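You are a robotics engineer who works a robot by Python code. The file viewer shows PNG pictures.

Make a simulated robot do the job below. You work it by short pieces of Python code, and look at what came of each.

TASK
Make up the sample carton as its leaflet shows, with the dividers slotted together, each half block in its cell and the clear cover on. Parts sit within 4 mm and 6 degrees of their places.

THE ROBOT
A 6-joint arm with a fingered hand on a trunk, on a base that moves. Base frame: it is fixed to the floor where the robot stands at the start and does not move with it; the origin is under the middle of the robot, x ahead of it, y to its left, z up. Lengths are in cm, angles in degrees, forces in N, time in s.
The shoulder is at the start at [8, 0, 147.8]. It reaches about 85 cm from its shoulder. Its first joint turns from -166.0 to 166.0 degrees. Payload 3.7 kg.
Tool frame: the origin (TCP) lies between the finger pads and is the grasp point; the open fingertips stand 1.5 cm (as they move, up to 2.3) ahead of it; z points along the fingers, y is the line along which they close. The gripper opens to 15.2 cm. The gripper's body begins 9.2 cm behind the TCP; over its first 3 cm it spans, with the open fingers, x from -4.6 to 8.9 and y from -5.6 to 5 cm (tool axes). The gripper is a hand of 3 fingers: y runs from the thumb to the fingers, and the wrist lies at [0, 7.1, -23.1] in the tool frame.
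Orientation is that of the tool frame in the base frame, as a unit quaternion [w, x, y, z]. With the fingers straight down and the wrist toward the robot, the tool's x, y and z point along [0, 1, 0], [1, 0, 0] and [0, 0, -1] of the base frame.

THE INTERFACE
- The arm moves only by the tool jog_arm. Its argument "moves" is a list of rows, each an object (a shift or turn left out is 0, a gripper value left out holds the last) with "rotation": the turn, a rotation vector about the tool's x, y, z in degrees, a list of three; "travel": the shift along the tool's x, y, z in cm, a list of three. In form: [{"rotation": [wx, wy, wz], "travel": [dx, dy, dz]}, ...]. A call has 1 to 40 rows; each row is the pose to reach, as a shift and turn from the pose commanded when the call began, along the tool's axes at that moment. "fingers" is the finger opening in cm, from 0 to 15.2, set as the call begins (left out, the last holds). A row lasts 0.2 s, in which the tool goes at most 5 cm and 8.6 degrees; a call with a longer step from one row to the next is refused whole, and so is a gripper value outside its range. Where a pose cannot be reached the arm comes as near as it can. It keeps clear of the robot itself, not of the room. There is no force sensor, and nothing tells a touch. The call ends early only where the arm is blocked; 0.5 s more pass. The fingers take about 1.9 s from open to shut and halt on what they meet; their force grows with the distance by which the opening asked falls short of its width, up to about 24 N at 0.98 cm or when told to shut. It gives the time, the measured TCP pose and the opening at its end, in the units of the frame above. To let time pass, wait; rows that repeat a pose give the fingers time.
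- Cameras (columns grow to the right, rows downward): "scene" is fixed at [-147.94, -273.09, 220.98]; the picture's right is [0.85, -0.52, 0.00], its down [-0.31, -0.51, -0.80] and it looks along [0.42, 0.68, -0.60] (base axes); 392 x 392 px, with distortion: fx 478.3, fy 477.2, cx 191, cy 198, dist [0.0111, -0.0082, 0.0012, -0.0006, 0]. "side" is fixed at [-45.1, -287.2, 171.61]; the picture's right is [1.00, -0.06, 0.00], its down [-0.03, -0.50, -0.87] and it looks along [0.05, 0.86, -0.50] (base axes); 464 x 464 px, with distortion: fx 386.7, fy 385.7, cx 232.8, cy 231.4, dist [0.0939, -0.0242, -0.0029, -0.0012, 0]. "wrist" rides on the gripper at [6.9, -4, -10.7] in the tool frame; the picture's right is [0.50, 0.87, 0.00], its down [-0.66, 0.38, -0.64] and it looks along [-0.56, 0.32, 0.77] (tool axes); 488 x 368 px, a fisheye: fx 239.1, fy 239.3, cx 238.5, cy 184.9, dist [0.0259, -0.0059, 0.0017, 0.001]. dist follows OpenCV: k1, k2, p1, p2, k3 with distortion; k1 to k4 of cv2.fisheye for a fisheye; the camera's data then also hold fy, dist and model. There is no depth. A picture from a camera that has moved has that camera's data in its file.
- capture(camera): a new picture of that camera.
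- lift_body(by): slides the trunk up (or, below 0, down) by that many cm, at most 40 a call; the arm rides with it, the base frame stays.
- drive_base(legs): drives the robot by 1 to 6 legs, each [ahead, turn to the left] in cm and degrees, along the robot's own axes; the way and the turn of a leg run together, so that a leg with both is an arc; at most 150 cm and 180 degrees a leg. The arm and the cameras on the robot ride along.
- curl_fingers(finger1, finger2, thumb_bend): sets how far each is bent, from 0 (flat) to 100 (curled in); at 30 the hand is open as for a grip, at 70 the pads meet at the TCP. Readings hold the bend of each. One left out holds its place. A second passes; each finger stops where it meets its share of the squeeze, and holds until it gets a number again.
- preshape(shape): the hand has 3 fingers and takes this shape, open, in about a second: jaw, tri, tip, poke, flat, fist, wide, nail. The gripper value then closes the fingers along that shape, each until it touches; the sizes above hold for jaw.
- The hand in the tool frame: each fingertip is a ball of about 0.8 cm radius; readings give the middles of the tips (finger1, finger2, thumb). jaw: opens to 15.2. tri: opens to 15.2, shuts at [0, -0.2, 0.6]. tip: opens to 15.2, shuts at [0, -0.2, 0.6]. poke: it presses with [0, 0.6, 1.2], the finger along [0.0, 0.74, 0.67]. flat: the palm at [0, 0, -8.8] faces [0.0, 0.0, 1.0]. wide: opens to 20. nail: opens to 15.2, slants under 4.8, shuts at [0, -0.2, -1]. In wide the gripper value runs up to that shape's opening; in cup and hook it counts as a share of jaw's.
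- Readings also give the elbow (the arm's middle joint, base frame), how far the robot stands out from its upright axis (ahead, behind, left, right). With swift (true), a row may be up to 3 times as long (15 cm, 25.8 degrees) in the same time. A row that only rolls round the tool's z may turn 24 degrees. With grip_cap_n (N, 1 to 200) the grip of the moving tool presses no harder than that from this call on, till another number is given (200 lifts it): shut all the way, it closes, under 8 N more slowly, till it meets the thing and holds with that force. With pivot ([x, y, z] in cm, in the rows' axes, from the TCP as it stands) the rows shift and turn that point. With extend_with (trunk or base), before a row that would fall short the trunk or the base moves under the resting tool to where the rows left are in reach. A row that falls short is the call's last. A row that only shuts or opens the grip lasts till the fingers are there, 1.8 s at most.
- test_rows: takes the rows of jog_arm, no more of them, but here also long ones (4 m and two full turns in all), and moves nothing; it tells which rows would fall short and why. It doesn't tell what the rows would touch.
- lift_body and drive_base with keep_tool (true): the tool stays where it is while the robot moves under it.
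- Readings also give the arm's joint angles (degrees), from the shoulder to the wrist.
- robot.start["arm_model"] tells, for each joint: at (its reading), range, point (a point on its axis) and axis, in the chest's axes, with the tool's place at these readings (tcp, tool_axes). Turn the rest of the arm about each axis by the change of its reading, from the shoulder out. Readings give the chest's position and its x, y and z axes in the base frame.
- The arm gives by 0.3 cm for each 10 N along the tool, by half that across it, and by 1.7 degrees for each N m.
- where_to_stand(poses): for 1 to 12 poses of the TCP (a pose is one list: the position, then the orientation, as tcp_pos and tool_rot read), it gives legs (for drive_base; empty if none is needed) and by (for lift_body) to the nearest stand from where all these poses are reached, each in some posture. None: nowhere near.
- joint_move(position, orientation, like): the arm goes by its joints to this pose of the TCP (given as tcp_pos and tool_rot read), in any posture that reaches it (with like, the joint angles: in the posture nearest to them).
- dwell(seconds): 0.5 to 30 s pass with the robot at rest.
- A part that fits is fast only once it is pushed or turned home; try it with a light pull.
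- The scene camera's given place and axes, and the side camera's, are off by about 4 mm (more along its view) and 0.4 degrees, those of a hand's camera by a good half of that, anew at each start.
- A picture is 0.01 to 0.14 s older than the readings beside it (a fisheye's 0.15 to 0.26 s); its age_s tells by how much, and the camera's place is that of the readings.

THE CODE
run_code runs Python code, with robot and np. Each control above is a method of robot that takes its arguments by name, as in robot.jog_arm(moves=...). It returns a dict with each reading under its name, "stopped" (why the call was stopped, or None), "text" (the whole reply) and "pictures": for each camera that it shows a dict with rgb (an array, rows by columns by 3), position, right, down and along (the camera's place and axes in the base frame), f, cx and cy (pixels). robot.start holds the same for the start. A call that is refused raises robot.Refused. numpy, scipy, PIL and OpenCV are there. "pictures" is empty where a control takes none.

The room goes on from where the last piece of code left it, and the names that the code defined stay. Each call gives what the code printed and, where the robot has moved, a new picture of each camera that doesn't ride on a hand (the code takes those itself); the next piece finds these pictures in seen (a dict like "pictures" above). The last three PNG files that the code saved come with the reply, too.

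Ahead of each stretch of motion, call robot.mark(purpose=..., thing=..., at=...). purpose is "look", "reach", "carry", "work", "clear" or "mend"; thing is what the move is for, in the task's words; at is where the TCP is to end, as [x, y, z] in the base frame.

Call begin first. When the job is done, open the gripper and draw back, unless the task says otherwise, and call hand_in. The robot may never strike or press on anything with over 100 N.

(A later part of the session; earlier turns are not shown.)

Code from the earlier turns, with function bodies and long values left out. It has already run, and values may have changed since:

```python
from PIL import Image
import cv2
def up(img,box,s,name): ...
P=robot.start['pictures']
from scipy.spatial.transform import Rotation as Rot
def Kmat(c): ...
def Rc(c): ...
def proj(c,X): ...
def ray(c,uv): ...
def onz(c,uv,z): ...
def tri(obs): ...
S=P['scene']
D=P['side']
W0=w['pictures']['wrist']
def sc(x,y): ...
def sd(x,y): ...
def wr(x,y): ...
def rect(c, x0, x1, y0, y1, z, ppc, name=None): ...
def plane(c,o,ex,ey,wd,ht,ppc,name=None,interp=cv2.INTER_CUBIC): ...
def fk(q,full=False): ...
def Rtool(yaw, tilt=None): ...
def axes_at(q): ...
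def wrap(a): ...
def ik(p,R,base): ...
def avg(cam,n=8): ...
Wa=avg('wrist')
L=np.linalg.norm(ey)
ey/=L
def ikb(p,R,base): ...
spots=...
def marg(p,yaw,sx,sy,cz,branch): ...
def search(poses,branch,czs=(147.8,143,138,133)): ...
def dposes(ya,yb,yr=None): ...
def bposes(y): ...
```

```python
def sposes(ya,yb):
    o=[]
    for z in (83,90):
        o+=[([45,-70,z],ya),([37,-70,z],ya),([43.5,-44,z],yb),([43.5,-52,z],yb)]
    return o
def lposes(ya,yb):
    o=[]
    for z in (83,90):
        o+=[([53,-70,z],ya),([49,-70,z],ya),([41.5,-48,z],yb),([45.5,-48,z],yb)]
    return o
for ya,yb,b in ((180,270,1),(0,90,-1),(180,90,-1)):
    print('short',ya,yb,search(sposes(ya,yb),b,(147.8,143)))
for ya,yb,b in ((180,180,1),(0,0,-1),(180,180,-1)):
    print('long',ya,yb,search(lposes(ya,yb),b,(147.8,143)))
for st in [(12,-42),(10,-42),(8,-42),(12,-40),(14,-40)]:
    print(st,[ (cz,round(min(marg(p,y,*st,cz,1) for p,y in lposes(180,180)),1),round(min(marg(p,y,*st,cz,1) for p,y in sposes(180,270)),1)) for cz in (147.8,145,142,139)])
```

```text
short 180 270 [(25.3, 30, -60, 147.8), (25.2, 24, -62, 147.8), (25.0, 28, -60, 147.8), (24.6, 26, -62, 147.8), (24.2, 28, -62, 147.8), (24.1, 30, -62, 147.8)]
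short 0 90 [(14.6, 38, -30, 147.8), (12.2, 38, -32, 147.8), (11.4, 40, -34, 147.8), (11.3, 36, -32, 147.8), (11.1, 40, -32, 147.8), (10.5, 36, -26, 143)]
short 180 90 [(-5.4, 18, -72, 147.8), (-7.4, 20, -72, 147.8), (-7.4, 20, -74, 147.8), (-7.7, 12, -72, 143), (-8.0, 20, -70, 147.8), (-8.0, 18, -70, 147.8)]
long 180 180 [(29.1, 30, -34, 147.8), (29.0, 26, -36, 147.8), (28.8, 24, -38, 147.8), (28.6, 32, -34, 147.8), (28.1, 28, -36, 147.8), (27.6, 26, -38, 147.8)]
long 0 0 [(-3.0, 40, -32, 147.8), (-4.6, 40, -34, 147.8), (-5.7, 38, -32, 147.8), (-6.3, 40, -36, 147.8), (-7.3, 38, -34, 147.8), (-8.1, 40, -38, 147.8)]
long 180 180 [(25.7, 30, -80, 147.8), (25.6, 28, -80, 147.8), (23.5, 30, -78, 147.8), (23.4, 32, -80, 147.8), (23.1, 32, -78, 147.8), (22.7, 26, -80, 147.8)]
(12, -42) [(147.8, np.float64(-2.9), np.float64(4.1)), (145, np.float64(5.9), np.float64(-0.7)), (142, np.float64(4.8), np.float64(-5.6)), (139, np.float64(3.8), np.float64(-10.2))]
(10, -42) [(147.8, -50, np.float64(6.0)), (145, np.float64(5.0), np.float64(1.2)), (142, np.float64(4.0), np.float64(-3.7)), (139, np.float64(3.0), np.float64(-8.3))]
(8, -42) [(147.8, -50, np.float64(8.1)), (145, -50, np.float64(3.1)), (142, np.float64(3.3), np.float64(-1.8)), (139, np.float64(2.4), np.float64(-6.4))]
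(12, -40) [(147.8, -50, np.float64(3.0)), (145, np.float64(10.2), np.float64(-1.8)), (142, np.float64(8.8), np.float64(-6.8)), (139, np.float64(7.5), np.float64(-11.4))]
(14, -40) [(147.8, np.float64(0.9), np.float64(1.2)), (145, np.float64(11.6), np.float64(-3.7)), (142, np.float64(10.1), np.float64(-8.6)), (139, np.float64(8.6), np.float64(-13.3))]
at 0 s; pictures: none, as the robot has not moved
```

```python
def quat2R(q): return Rot.from_quat([q[1],q[2],q[3],q[0]]).as_matrix()
def R2quat(R):
    q=Rot.from_matrix(R).as_quat(); return [float(q[3]),float(q[0]),float(q[1]),float(q[2])]
st=robot.start
R0=quat2R(st['tool_rot']); p0=np.array(st['tcp_pos'])
CAMP=R0.T@(W0['position']-p0); CAMR=Rc(W0)@R0
print(CAMP,CAMR)
def camat(p,R):
    c={k:v for k,v in W0.items() if k!='rgb'}; M=CAMR@R.T
    c.update(position=np.array(p)+R@CAMP,right=M[0],down=M[1],along=M[2]); return c
hm=np.zeros((368,488),np.uint8)
for poly in ([(190,160),(225,195),(190,270),(180,360),(250,600),(275,680),(120,700),(70,370),(80,300),(130,195)],
             [(750,165),(810,195),(875,320),(870,480),(830,640),(830,690),(675,680),(700,600),(770,350),(722,200)],
             [(470,482),(500,495),(508,650),(440,650),(447,495)],[(90,736),(120,690),(330,655),(470,642),(660,670),(830,680),(860,736)]):
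    cv2.fillPoly(hm,[np.array(poly,np.int32)//2],255)
yy,xx=np.mgrid[:368,:488]; hm[np.hypot(xx-238.5,yy-184.9)>258]=255
def vis(c,X):
    uv=proj(c,X); ok=(uv[:,0]>2)&(uv[:,0]<485)&(uv[:,1]>2)&(uv[:,1]<365)
    u=np.clip(uv.astype(int),0,[487,367]); return ok&(hm[u[:,1],u[:,0]]==0)
LP=np.array([np.array([75.5,-64,105.3])+a*np.array([0,-1,0])+b*ey for a in np.linspace(1,41,14) for b in np.linspace(3,29,10)])
RP=np.array([[x,y,83] for x in (37,41,45,49,53) for y in (-64,-70,-76)])
BA=(17.5,-31.2,-64,147.8)
rng=np.random.default_rng(0); best=[]
for i in range(30000):
    p=np.array([rng.uniform(35,55),rng.uniform(-85,-55),rng.uniform(103,110)])
    R=Rtool(rng.uniform(0,100),[rng.uniform(-45,10),rng.uniform(-50,10),0])
    c=camat(p,R); v=vis(c,LP)
    if v.mean()<0.8: continue
    m,q=ikb(p,R,BA)
    if m<10 or q[6]>0 or q[3]<30: continue
    d=np.linalg.norm(LP-c['position'],axis=1).mean()
    best.append((v.mean()**2*40/d*(1+0.3*vis(c,RP).mean()),v.mean(),d,vis(c,RP).mean(),p,R,q))
best.sort(key=lambda b:-b[0])
for b in best[:6]: print(np.array(b[:4]),b[4],b[5][:,2],b[5][:,1],b[6])
```

```text
[  7.11  -3.92 -10.74] [[ 0.5   0.87  0.  ]
 [-0.66  0.38 -0.64]
 [-0.56  0.32  0.77]]
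[ 1.21  0.98 38.55  0.73] [ 54.66 -81.55 109.31] [ 0.09 -0.38 -0.92] [ 0.16  0.92 -0.36] [ -23.49   26.1     0.     92.02  -45.75  -74.81 -124.57]
[ 1.2   0.99 38.79  0.67] [ 52.42 -80.32 107.44] [ 0.15 -0.22 -0.96] [ 0.46  0.88 -0.13] [ -19.53   27.76    0.     90.94  -40.55  -88.51 -112.83]
[ 1.2   0.95 35.5   0.6 ] [ 53.56 -80.26 103.31] [ 0.14 -0.4  -0.91] [ 0.35  0.88 -0.33] [ -24.2    20.79    0.     87.17  -50.96  -72.82 -105.13]
[ 1.2   0.99 38.33  0.6 ] [ 54.88 -72.11 105.94] [ 0.37 -0.63 -0.69] [-0.    0.74 -0.67] [-34.94  -1.22   0.   106.25 -68.52 -48.36 -99.67]
[ 1.19  0.99 39.75  0.73] [ 52.87 -80.99 109.46] [ 0.14 -0.3  -0.94] [ 0.24  0.93 -0.26] [ -20.26   25.52    0.     96.3   -40.    -80.23 -124.92]
[ 1.19  0.98 37.91  0.6 ] [ 53.5  -82.01 107.62] [ 0.29 -0.39 -0.87] [ 0.13  0.92 -0.37] [ -17.66   17.88    0.     99.02  -35.69  -62.08 -124.56]
at 0 s; pictures: none, as the robot has not moved
```

```python
from scipy.spatial.transform import Slerp
class St: pass
G=St(); G.p=p0.copy(); G.R=R0.copy(); G.last=st; G.pics={}
def base_now():
    r=G.last; cp=r['chest position']; ax=np.array(r['chest axes'])
    return (cp[0],cp[1],np.degrees(np.arctan2(ax[0][1],ax[0][0])),cp[2])
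def meas(): return np.array(G.last['tcp_pos']),quat2R(G.last['tool_rot'])
def resync(): G.p,G.R=meas()
def report(r):
    G.last=r; p,R=meas()
    print('t',r['t'],'stopped',r['stopped'],'tcp',p,'err',p-G.p,'rot err',np.degrees(Rot.from_matrix(R@G.R.T).as_rotvec()),'open',r['opening'],'bend',r['bend'],'q',r['joint angles'],'cz',r['chest position'][2])
def rows_of(poses):
    return [{'rotation':[float(v) for v in np.degrees(Rot.from_matrix(G.R.T@R).as_rotvec())],'travel':[float(v) for v in G.R.T@(np.array(p)-G.p)]} for p,R in poses]
def check(poses,base=None):
    base=base or base_now(); ms=[]
    for p,R in poses:
        m,q=ikb(p,R,base); ms.append(m)
    return min(ms)
def jog(poses,**kw):
    r=robot.jog_arm(moves=rows_of(poses),**kw)
    G.p,G.R=np.array(poses[-1][0],float),poses[-1][1].copy(); report(r); return r
def resample(dense,step=4.0,astep=7.0,ease=True,vend=None):
    # dense list of (p,R) -> rows with eased speed
    ps=np.array([d[0] for d in dense],float); Rs=Rot.from_matrix([d[1] for d in dense])
    dl=np.linalg.norm(np.diff(ps,axis=0),axis=1)/step; da=np.degrees((Rs[1:]*Rs[:-1].inv()).magnitude())/astep
    s=np.r_[0,np.cumsum(np.maximum(np.maximum(dl,da),1e-7))]; T=s[-1]
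    if ease and T>1.5:
        n=int(np.ceil(T+1.0)); v=np.ones(n); v[0]=0.5; v[-1]=0.5
    else:
        n=max(1,int(np.ceil(T-1e-6))); v=np.ones(n)
    u=np.minimum(np.cumsum(v)/v.sum()*T,T)
    sl=Slerp(s,Rs)
    return [(np.array([np.interp(a,s,ps[:,k]) for k in range(3)]),sl(a).as_matrix()) for a in u]
def line(p,R,step=4.0,astep=7.0,frm=None,ease=True):
    pa,Ra=frm if frm else (G.p,G.R)
    sl=Slerp([0,1],Rot.from_matrix([Ra,R]))
    return resample([(pa+(np.array(p)-pa)*t,sl(t).as_matrix()) for t in np.linspace(0,1,21)],step,astep,ease)
def fkw(q,base):
    T=fk(q); Rb=Rot.from_euler('z',base[2],degrees=True).as_matrix()
    return Rb@T[:3,3]+[base[0],base[1],base[3]],Rb@T[:3,:3]
def jpath(p,R,base=None,frm=None):
    base=base or base_now(); pa,Ra=frm if frm else (G.p,G.R)
    qa=ikb(pa,Ra,base)[1]; qb=ikb(p,R,base)[1]
    d=[fkw(qa+(qb-qa)*t,base) for t in np.linspace(0,1,61)]
    ea=pa-d[0][0]; eb=np.array(p)-d[-1][0]
    d=[(x+ea*(1-t)+eb*t,Rr) for (x,Rr),t in zip(d,np.linspace(0,1,61))]
    d[0]=(pa,Ra); d[-1]=(np.array(p,float),R); return d
def snap(name,n=6,save=None,s=2):
    c=avg('wrist',n); c['tcp'],c['R']=meas(); c['cmd']=(G.p.copy(),G.R.copy()); c['tips']=np.array(G.last['fingertips']); G.pics[name]=c
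    if save: Image.fromarray(c['rgb']).resize((488*s,368*s),Image.LANCZOS).save(save)
    return c
Wa['tcp'],Wa['R']=p0,R0; Wa['tips']=np.array(st['fingertips']); Wa['cmd']=(p0,R0); G.pics['w0']=Wa
z=np.array([0.2,-0.3,-0.93]); z/=np.linalg.norm(z); y=np.array([0.45,0.87,-0.18]); y-=z*(y@z); y/=np.linalg.norm(y)
RL=np.c_[np.cross(y,z),y,z]; pL=np.array([51,-77,107.])
print(vis(camat(pL,RL),LP).mean(),ikb(pL,RL,BA))
Rb=Rot.from_euler('z',64,degrees=True).as_matrix()
pS=Rb@(pL-[17.5,-31.2,0]); RS=Rb@RL
d=jpath(pS,RS)
for i in range(0,61,6): print(d[i][0],d[i][1][:,2],camat(*d[i])['along'])
seg1=resample(d[:35]); print(len(seg1),check(seg1))
```

```text
0.9857142857142858 (np.float64(27.916516162529362), array([ -22.24,   18.48,    0.  ,  102.97,  -43.04,  -87.08, -110.72]))
[ 18.46 -46.45 102.51] [ 0.  0. -1.] [ 0.32 -0.56 -0.77]
[ 25.77 -44.58 102.51] [ 0.02 -0.03 -1.  ] [ 0.45 -0.49 -0.74]
[ 32.7  -41.53 102.61] [ 0.05 -0.06 -1.  ] [ 0.56 -0.4  -0.72]
[ 39.06 -37.37 102.81] [ 0.08 -0.08 -0.99] [ 0.65 -0.29 -0.7 ]
[ 44.67 -32.22 103.11] [ 0.11 -0.09 -0.99] [ 0.72 -0.16 -0.68]
[ 49.36 -26.23 103.51] [ 0.15 -0.09 -0.98] [ 0.75 -0.01 -0.66]
[ 53.02 -19.55 104.  ] [ 0.2  -0.08 -0.98] [ 0.75  0.13 -0.64]
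[ 55.54 -12.38 104.6 ] [ 0.24 -0.07 -0.97] [ 0.73  0.28 -0.63]
[ 56.86  -4.93 105.3 ] [ 0.28 -0.04 -0.96] [ 0.67  0.41 -0.62]
[ 56.96   2.61 106.1 ] [ 0.32  0.   -0.95] [ 0.59  0.53 -0.61]
[ 55.85  10.03 107.  ] [ 0.36  0.05 -0.93] [ 0.49  0.63 -0.6 ]
12 1.9921511741129194
at 0 s; pictures: none, as the robot has not moved
```

```python
b=onz(D,[300+610/14,115+478/14],78.5)[0]; dd=ray(D,[300+610/14,115+55/14])[0]
top=D['position']+dd*((b[1]+2-D['position'][1])/dd[1]); print(b,top)
if top[2]<99:
    robot.mark(purpose='reach',thing='long divider',at=[51,-77,107])
    seg1=resample(d[:30]); jog(seg1)
    c=snap('w1',save='a.png')
    rect(c,55,90,-45,0,79.3,22,'b.png')
```

```text
[ 55.14 -10.17  78.5 ] [ 52.36  -8.17 100.07]
at 0 s; pictures: none, as the robot has not moved
```

```python
pL=np.array([52,-78,111.]); print(vis(camat(pL,RL),LP).mean(),ikb(pL,RL,BA))
pS=Rb@(pL-[17.5,-31.2,0])
d=jpath(pS,RS)
d=[(p+np.array([0,0,2.5*np.sin(np.pi*t)**2]),R) for (p,R),t in zip(d,np.linspace(0,1,61))]
TIPS=np.array([[7.3,4.2,0.6],[-7.3,4.2,0.6],[0,-8.4,0.6]])
for i in range(0,61,6): print(d[i][0],round((d[i][0]+TIPS@d[i][1].T)[:,2].min()-0.8,1),round(check([d[i]]),1))
if check(d[1:])>0.5:
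    robot.mark(purpose='reach',thing='long divider',at=[52,-78,111])
    seg1=resample(d[:30]); jog(seg1)
    c=snap('w1',save='a.png')
    rect(c,55,90,-45,0,79.3,22,'b.png')
```

```text
1.0 (np.float64(23.328319103015232), array([ -22.13,   23.61,    0.  ,  104.19,  -42.93,  -91.67, -115.12]))
[ 18.46 -46.45 102.51] 101.1 1.3
[ 25.92 -44.73 103.22] 101.6 3.2
[ 33.02 -41.77 104.41] 102.6 4.5
[ 39.57 -37.66 105.83] 103.7 5.6
[ 45.36 -32.5  107.19] 104.8 7.0
[ 50.22 -26.45 108.24] 105.5 8.9
[ 54.03 -19.69 108.9 ] 105.8 11.4
[ 56.68 -12.4  109.25] 105.8 14.5
[ 58.1   -4.79 109.53] 105.8 17.7
[ 58.27   2.91 110.03] 106.0 20.7
[ 57.19  10.49 111.  ] 106.6 23.3
t 2.7 stopped None tcp [ 49.68 -27.27 108.16] err [0.2  0.25 0.07] rot err [-0.08  0.35 -0.14] open 15.2 bend [30.0, 30.0, 30.0] q [24.6, 32.4, 0.0, 87.1, -43.1, -106.5, -101.3] cz 147.79
at 3 s; pictures: scene, side, a.png, b.png
```

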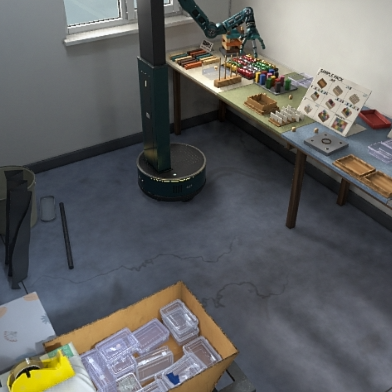

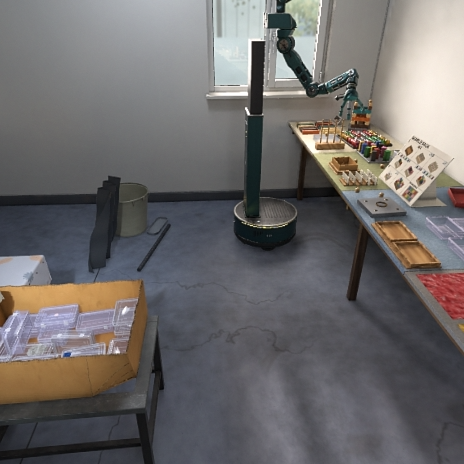

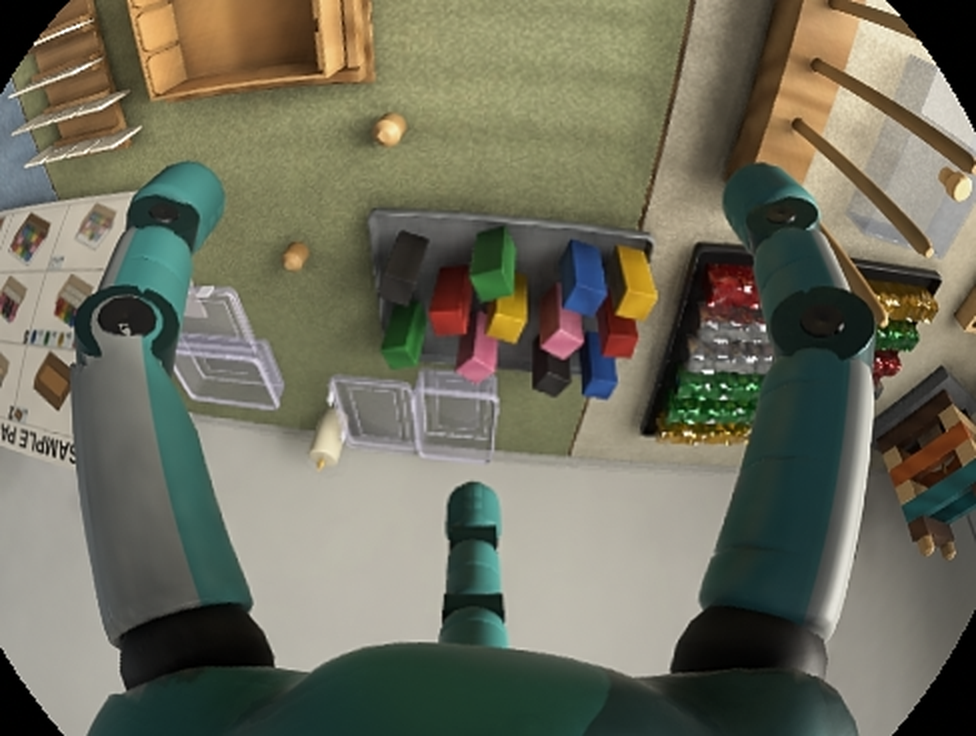

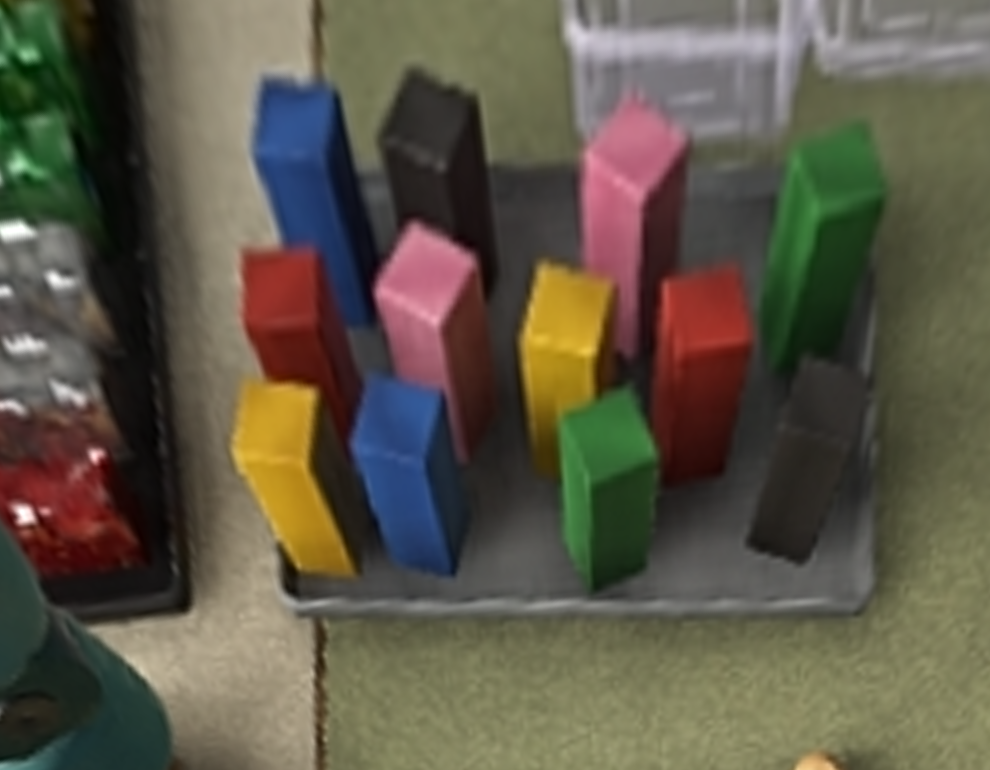

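```python
jog(resample(d[29:]))
c=snap('w2',save='a.png')
r=robot.drive_base(legs=[[4,-64],[32.5,0]]); G.last=r; resync(); report(r); print(r['text'])
c=snap('w3',save='b.png')
plane(c,np.array([75.5,-62,105.3])-2*ey,[0,-1,0],ey,47,L+4,28,'c.png',cv2.INTER_LANCZOS4);
```

```text
t 5.7 stopped None tcp [ 57.29  10.41 110.9 ] err [ 0.1  -0.08 -0.1 ] rot err [-0.03  0.27  0.03] open 15.2 bend [30.0, 30.0, 30.0] q [-21.9, 23.8, 0.0, 103.5, -42.7, -91.3, -115.1] cz 147.79
t 11.1 stopped None tcp [ 52.55 -77.46 110.88] err [0. 0. 0.] rot err [0. 0. 0.] open 15.2 bend [30.0, 30.0, 30.0] q [-21.8, 23.8, 0.0, 103.6, -42.7, -91.4, -115.1] cz 147.72
t: 11.1
tcp_pos: [52.55, -77.46, 110.88]
tool_rot: [0.133, 0.215, 0.959, -0.124]
opening: 15.2
shape: jaw
bend: [30.0, 30.0, 30.0]
fingertips: [[7.29, 4.12, 0.53], [-7.27, 4.21, 0.65], [0.02, -8.44, 0.63]]
joint angles: [-21.8, 23.8, 0.0, 103.6, -42.7, -91.4, -115.1]
elbow: [34.05, -49.32, 118.11]
trunk travel left (down, up): [-83.9, 0.1]
robot x, y, heading: [17.59, -31.1, -63.4]
stands out: [64.1, 26.8, 30.4, 30.4]
chest position: [17.68, -30.89, 147.72]
chest axes: [[0.4473, -0.8944, -0.0013], [0.8944, 0.4473, -0.0001], [0.0007, -0.0012, 1.0]]
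at 11 s; pictures: scene, side, a.png, b.png, c.png
```

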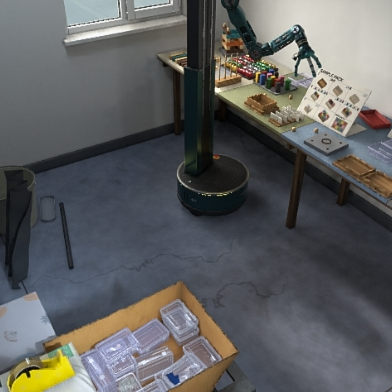

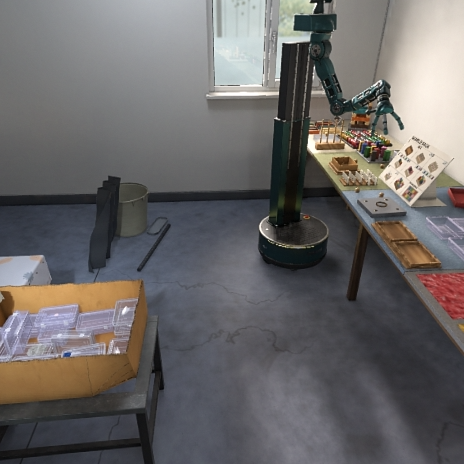

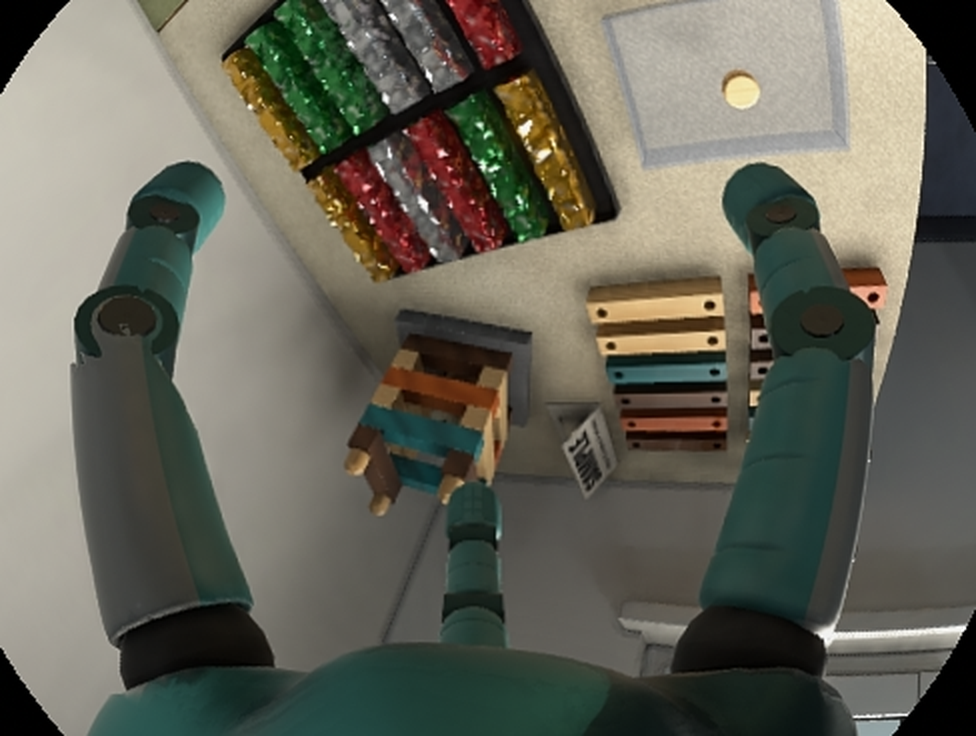

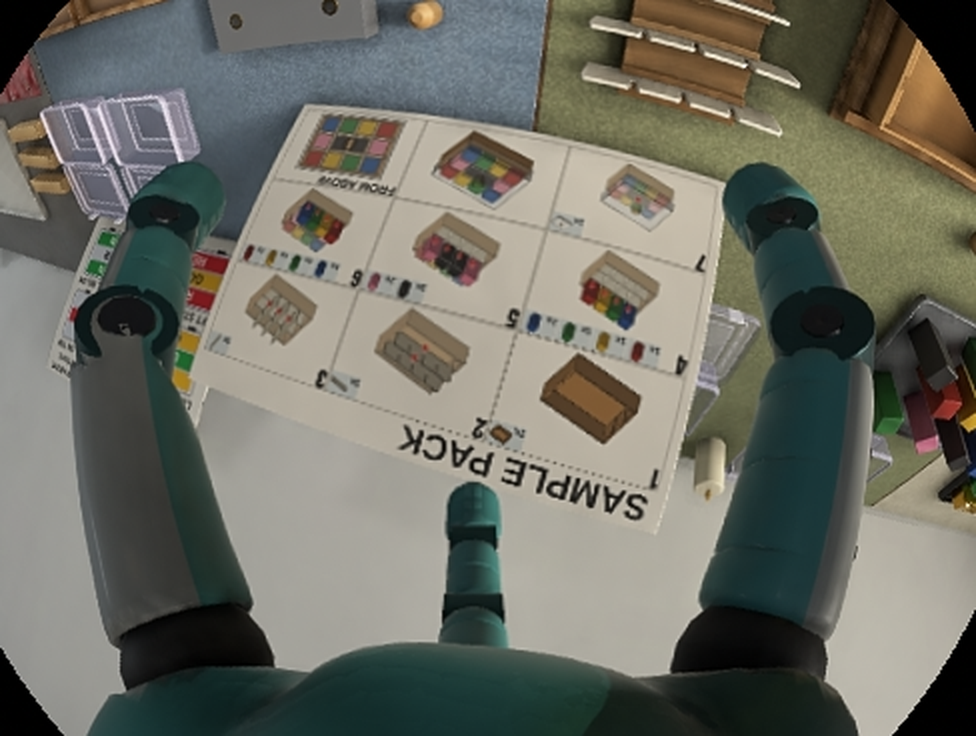

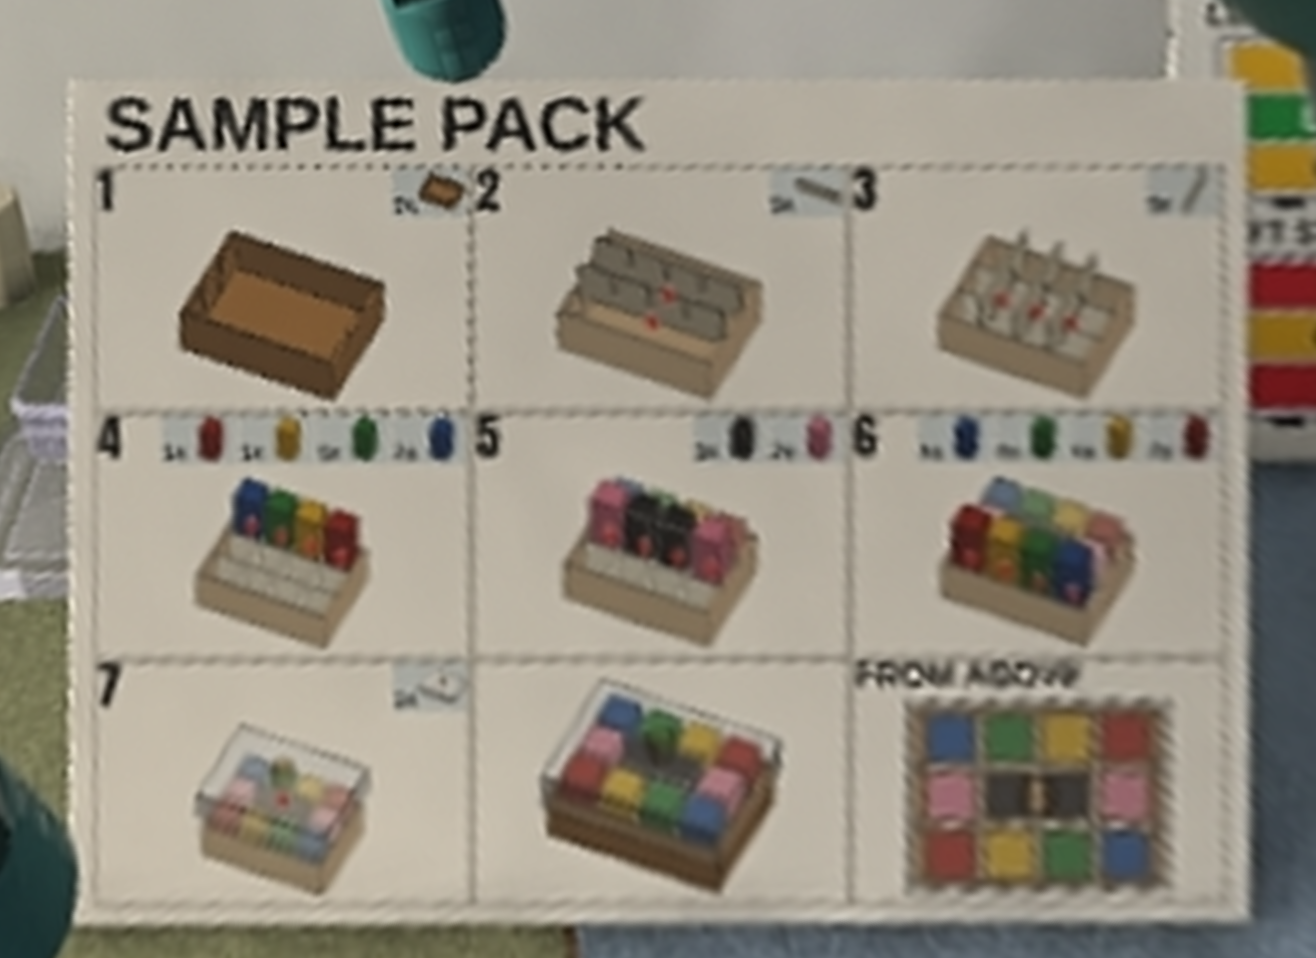

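```python
def zoom(c,box,s,name=None,grid=10,pts=None,lines=None,gain=1.0):
    x0,y0,x1,y1=box
    M=np.array([[1/s,0,x0-0.5+0.5/s],[0,1/s,y0-0.5+0.5/s]])
    im=cv2.warpAffine(np.clip(c['rgb']*gain,0,255).astype(np.uint8),M,(int((x1-x0)*s),int((y1-y0)*s)),flags=cv2.INTER_LANCZOS4|cv2.WARP_INVERSE_MAP)
    f=lambda uv:((np.array(uv)-[x0,y0]+0.5)*s-0.5)
    if lines is not None:
        for a,b in lines:
            q=f(proj(c,np.linspace(a,b,12))); cv2.polylines(im,[(q*16).astype(np.int32)],False,(0,255,255),1,cv2.LINE_AA,4)
    if pts is not None:
        for q in f(proj(c,pts)): cv2.circle(im,(int(q[0]*16),int(q[1]*16)),40,(255,0,255),-1,cv2.LINE_AA,4)
    if name: Image.fromarray(im).save(name)
    return im
def unz(box,s,x,y): return np.array([box[0]+(x+0.5)/s-0.5,box[1]+(y+0.5)/s-0.5])
zoom(G.pics['w0'],(225,80,395,280),6,'a.png')
zoom(G.pics['w1'],(0,0,200,95),7,'b.png')
zoom(G.pics['w3'],(280,0,488,100),7,'c.png');
```

```text
at 11 s; pictures: a.png, b.png, c.png
```

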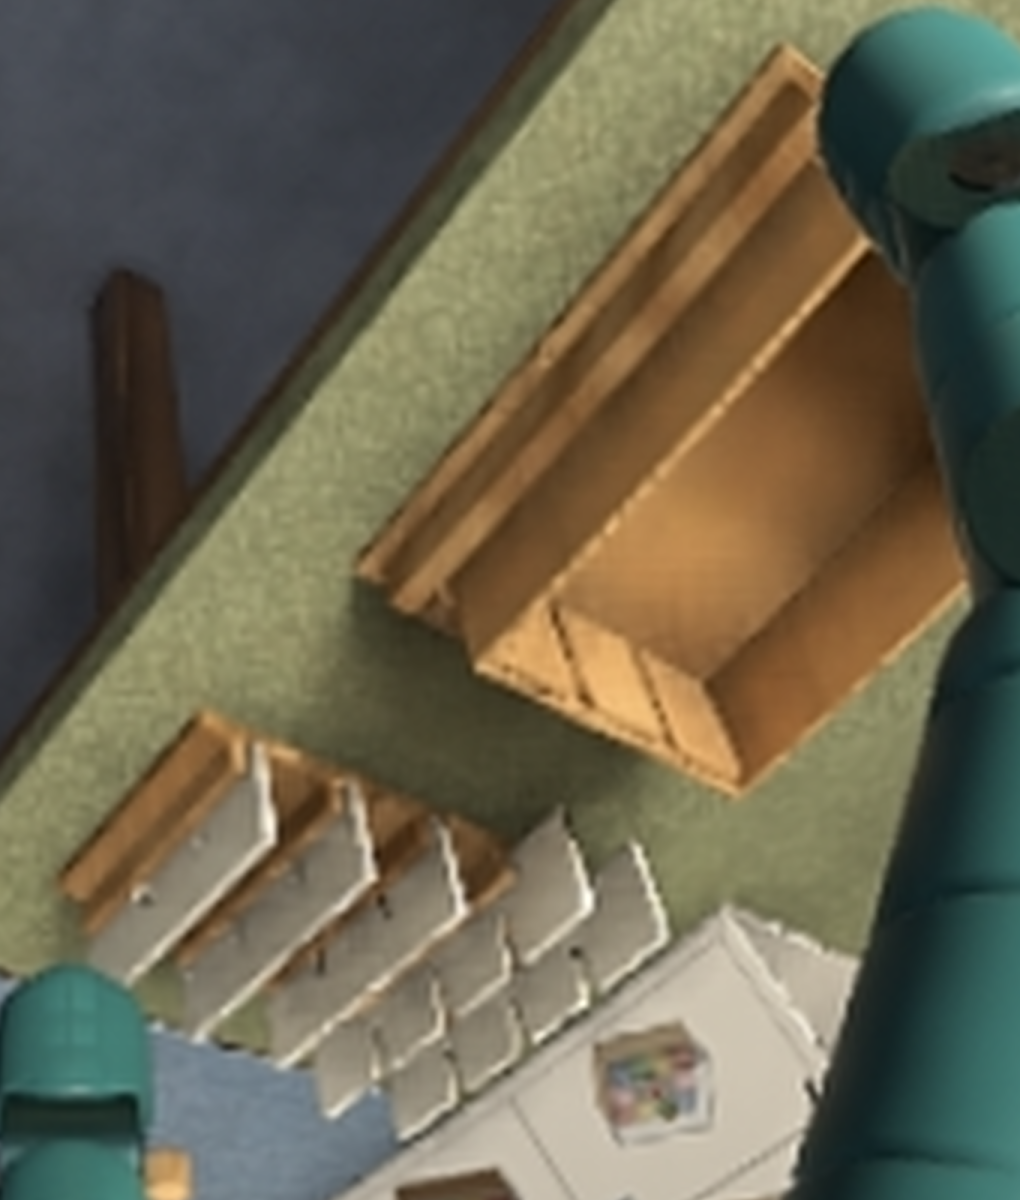

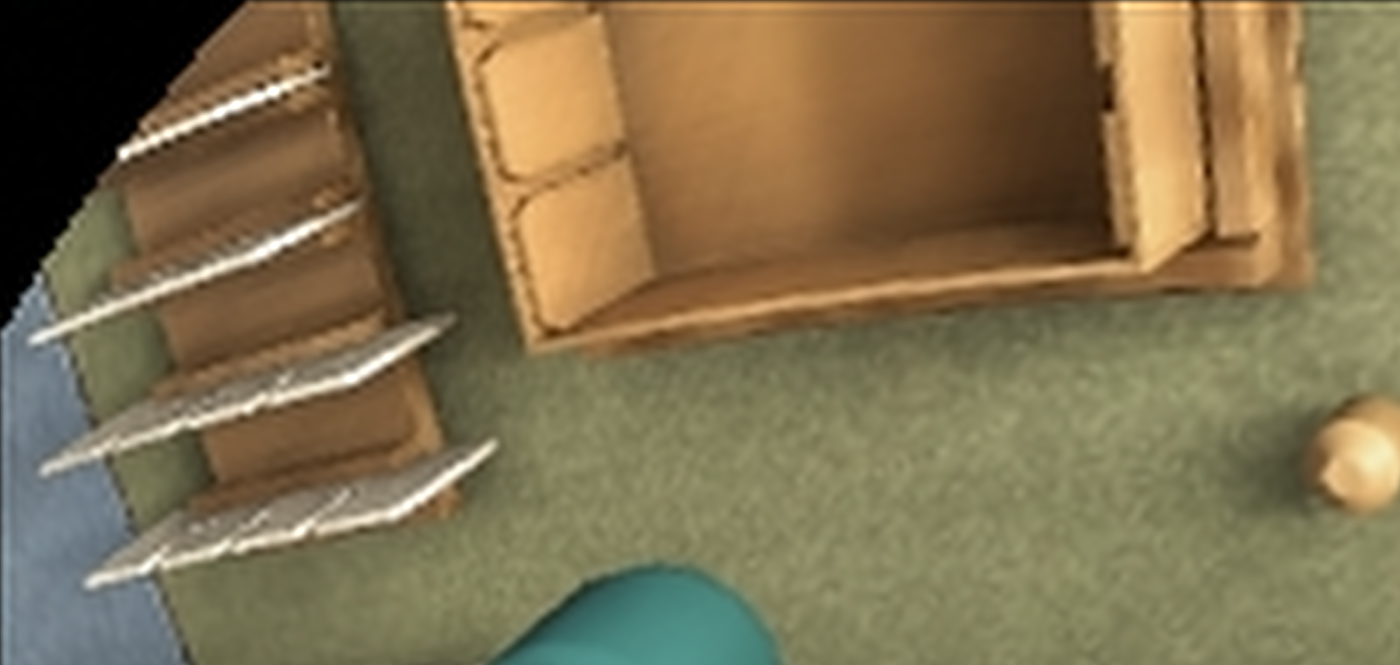

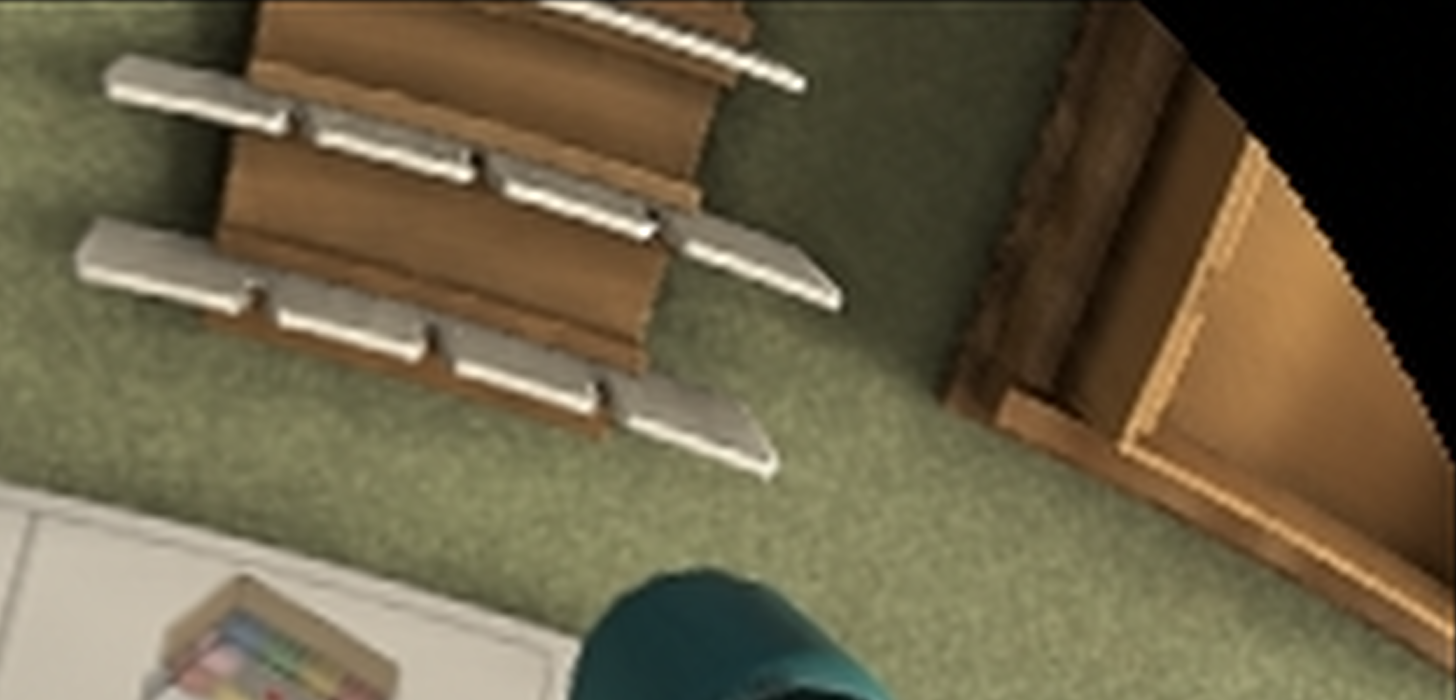

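```python
B0=((225,80,395,280),6); B1=((0,0,200,95),7); B3=((280,0,488,100),7)
OBS={}
def add(name,pic,B,x,y): OBS.setdefault(name,{})[pic]=unz(B[0],B[1],x,y)
for n,x,y in [('c_nr',473,668),('c_fr',738,798),('L2a',667,938),('L1a',591,909),('S3a',464,913),('S2a',374,876),('S1a',273,838),('L2b',402,1138),('L1b',330,1116),('S3b',280,1066),('S2b',196,1037),('n_nr',356,572),('n_nl',781,43)]: add(n,'w0',B0,x,y)
for n,x,y in [('c_fr',527,354),('c_fl',1147,270),('L2a',392,515),('L2b',86,584),('L1a',350,375),('L1b',41,472),('S3b',31,342),('n_fl',1309,284)]: add(n,'w1',B1,x,y)
for n,x,y in [('c_fr',1120,451),('L2a',772,470),('L2b',79,267),('L1a',839,302),('L1b',107,90),('S3a',805,86),('n_fr',943,402)]: add(n,'w3',B3,x,y)
for n,o in OBS.items():
    if len(o)>1: print(n,*tri([(G.pics[k],uv) for k,uv in o.items()]))
for k,c in G.pics.items(): print(k,c['R'].T@(c['position']-c['tcp']),np.degrees(Rot.from_matrix((Rc(c)@c['R'])@CAMR.T).as_rotvec()))
```

```text
c_fr [ 48.73 -56.4   83.81] [array([-0.1,  0.8]), array([1. , 0.9]), array([ 0.5, -1.6])]
L2a [ 52.49 -63.23  83.36] [array([-0.6,  0.6]), array([0.9, 0.8]), array([ 0.7, -0.7])]
L1a [ 48.43 -63.21  83.37] [array([-0.5,  0.2]), array([0.6, 1.3]), array([ 0.8, -1.2])]
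S3a [ 44.61 -65.38  83.31] [array([0.5, 0. ]), array([-0.3, -0.7])]
L2b [ 52.51 -78.43  83.39] [array([-0. ,  0.4]), array([0.5, 0.3]), array([ 0.1, -0.9])]
L1b [ 48.57 -78.42  83.35] [array([-0.3,  0.5]), array([0.7, 0.6]), array([ 0.4, -1.2])]
S3b [ 44.3  -75.98  83.59] [array([-0.1,  0.6]), array([ 0.6, -0.4])]
w0 [  7.11  -3.92 -10.74] [0. 0. 0.]
w1 [  7.01  -3.9  -10.5 ] [ 0.2  -0.08 -0.08]
w2 [  6.76  -3.88 -10.51] [ 0.15  0.11 -0.05]
w3 [  6.81  -3.89 -10.48] [ 0.13 -0.12 -0.18]
at 11 s; pictures: none, as the robot has not moved
```

```python
pA=np.array([50.5,-69.5,96.]); RA=Rtool(180)
print(ikb(pA,RA,base_now()), ikb([52.2,-70.8,83],RA,base_now()), ikb([41,-48.5,83],RA,base_now()),ikb([45,-48.5,83],RA,base_now()),ikb([45,-48.5,90],RA,base_now()))
d=jpath(pA,RA)
nL=np.array([-0.868,0,0.497])
for i in range(0,61,6):
    p,R=d[i]; pts=p+np.vstack([TIPS,[[8,-4.6,-10.7]]])@R.T
    print(p,R[:,2],'min z',pts[:,2].min().round(1),'leaflet gap',((pts-[60.5,0,79.1])@nL).min().round(1))
c=camat(pA,RA); print(proj(c,[[48.7,-56.4,83.8],[37.4,-56.4,83.8],[48.7,-40.5,83.8],[37.4,-40.5,83.8],[52.5,-63.2,83.4],[52.5,-78.4,83.4],[36.5,-76,83.4]]),vis(c,[[48.7,-56.4,83.8],[37.4,-56.4,83.8],[48.7,-40.5,83.8],[37.4,-40.5,83.8]]))
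```

```text
(np.float64(34.20198324262424), array([ -8.6 ,  15.15,   0.  ,  89.82,  32.14, -80.8 , 126.89])) (np.float64(45.3804865413171), array([ -9.51,  23.69,   0.  ,  47.38,  40.78, -52.64, 105.95])) (np.float64(45.646483867905516), array([-23.89, -20.35,   0.  ,  99.35,  31.88, -50.73, 126.22])) (np.float64(36.46900139919626), array([-31.33, -15.16,   0.  ,  95.61,  27.16, -48.39, 135.53])) (np.float64(28.786072038406814), array([-31.33, -17.13,   0.  , 112.57,  22.74, -62.01, 143.21]))
[ 52.55 -77.46 110.88] [ 0.2  -0.3  -0.93] min z 107.3 leaflet gap 15.9
[ 56.74 -78.01 110.53] [ 0.47 -0.32 -0.82] min z 106.2 leaflet gap 14.4
[ 59.58 -79.07 111.11] [ 0.64 -0.39 -0.65] min z 107.4 leaflet gap 13.4
[ 60.73 -80.64 111.84] [ 0.71 -0.51 -0.48] min z 106.0 leaflet gap 11.2
[ 60.19 -82.42 111.93] [ 0.66 -0.66 -0.36] min z 104.4 leaflet gap 11.3
[ 58.28 -83.85 110.81] [ 0.52 -0.78 -0.33] min z 102.7 leaflet gap 13.2
[ 55.61 -84.27 108.3 ] [ 0.34 -0.85 -0.41] min z 100.7 leaflet gap 13.9
[ 52.89 -83.07 104.72] [ 0.15 -0.8  -0.58] min z 98.7 leaflet gap 12.8
[ 50.84 -80.   100.83] [ 0.01 -0.64 -0.77] min z 96.9 leaflet gap 11.7
[ 49.98 -75.24  97.62] [-0.04 -0.35 -0.93] min z 95.4 leaflet gap 10.6
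[ 50.5 -69.5  96. ] [ 0.  0. -1.] min z 95.4 leaflet gap 9.5
[[199.04 191.68]
 [270.72 220.92]
 [163.73 250.35]
 [221.06 268.91]
 [193.61 136.75]
 [267.94  10.68]
 [372.01 117.64]] [ True  True  True  True]
at 11 s; pictures: none, as the robot has not moved
```

```python
robot.mark(purpose='reach',thing='long divider',at=[52.2,-70.8,83.2])
qA=ikb(pA,RA,base_now())[1]
r=robot.joint_move(position=[float(v) for v in pA],orientation=R2quat(RA),like=[float(v) for v in qA]); G.p,G.R=pA.copy(),RA.copy(); report(r)
c=snap('w4',n=10,save='a.png')
zoom(c,(150,0,400,190),5,'b.png'); zoom(c,(140,160,310,300),7,'c.png');
```

```text
t 16.4 stopped None tcp [ 50.54 -69.49  96.13] err [0.04 0.01 0.13] rot err [-0.08 -0.08 -0.24] open 15.2 bend [30.0, 30.0, 30.0] q [-8.6, 15.2, 0.0, 89.5, 32.1, -80.4, 126.8] cz 147.75
at 16 s; pictures: scene, side, a.png, b.png, c.png
```

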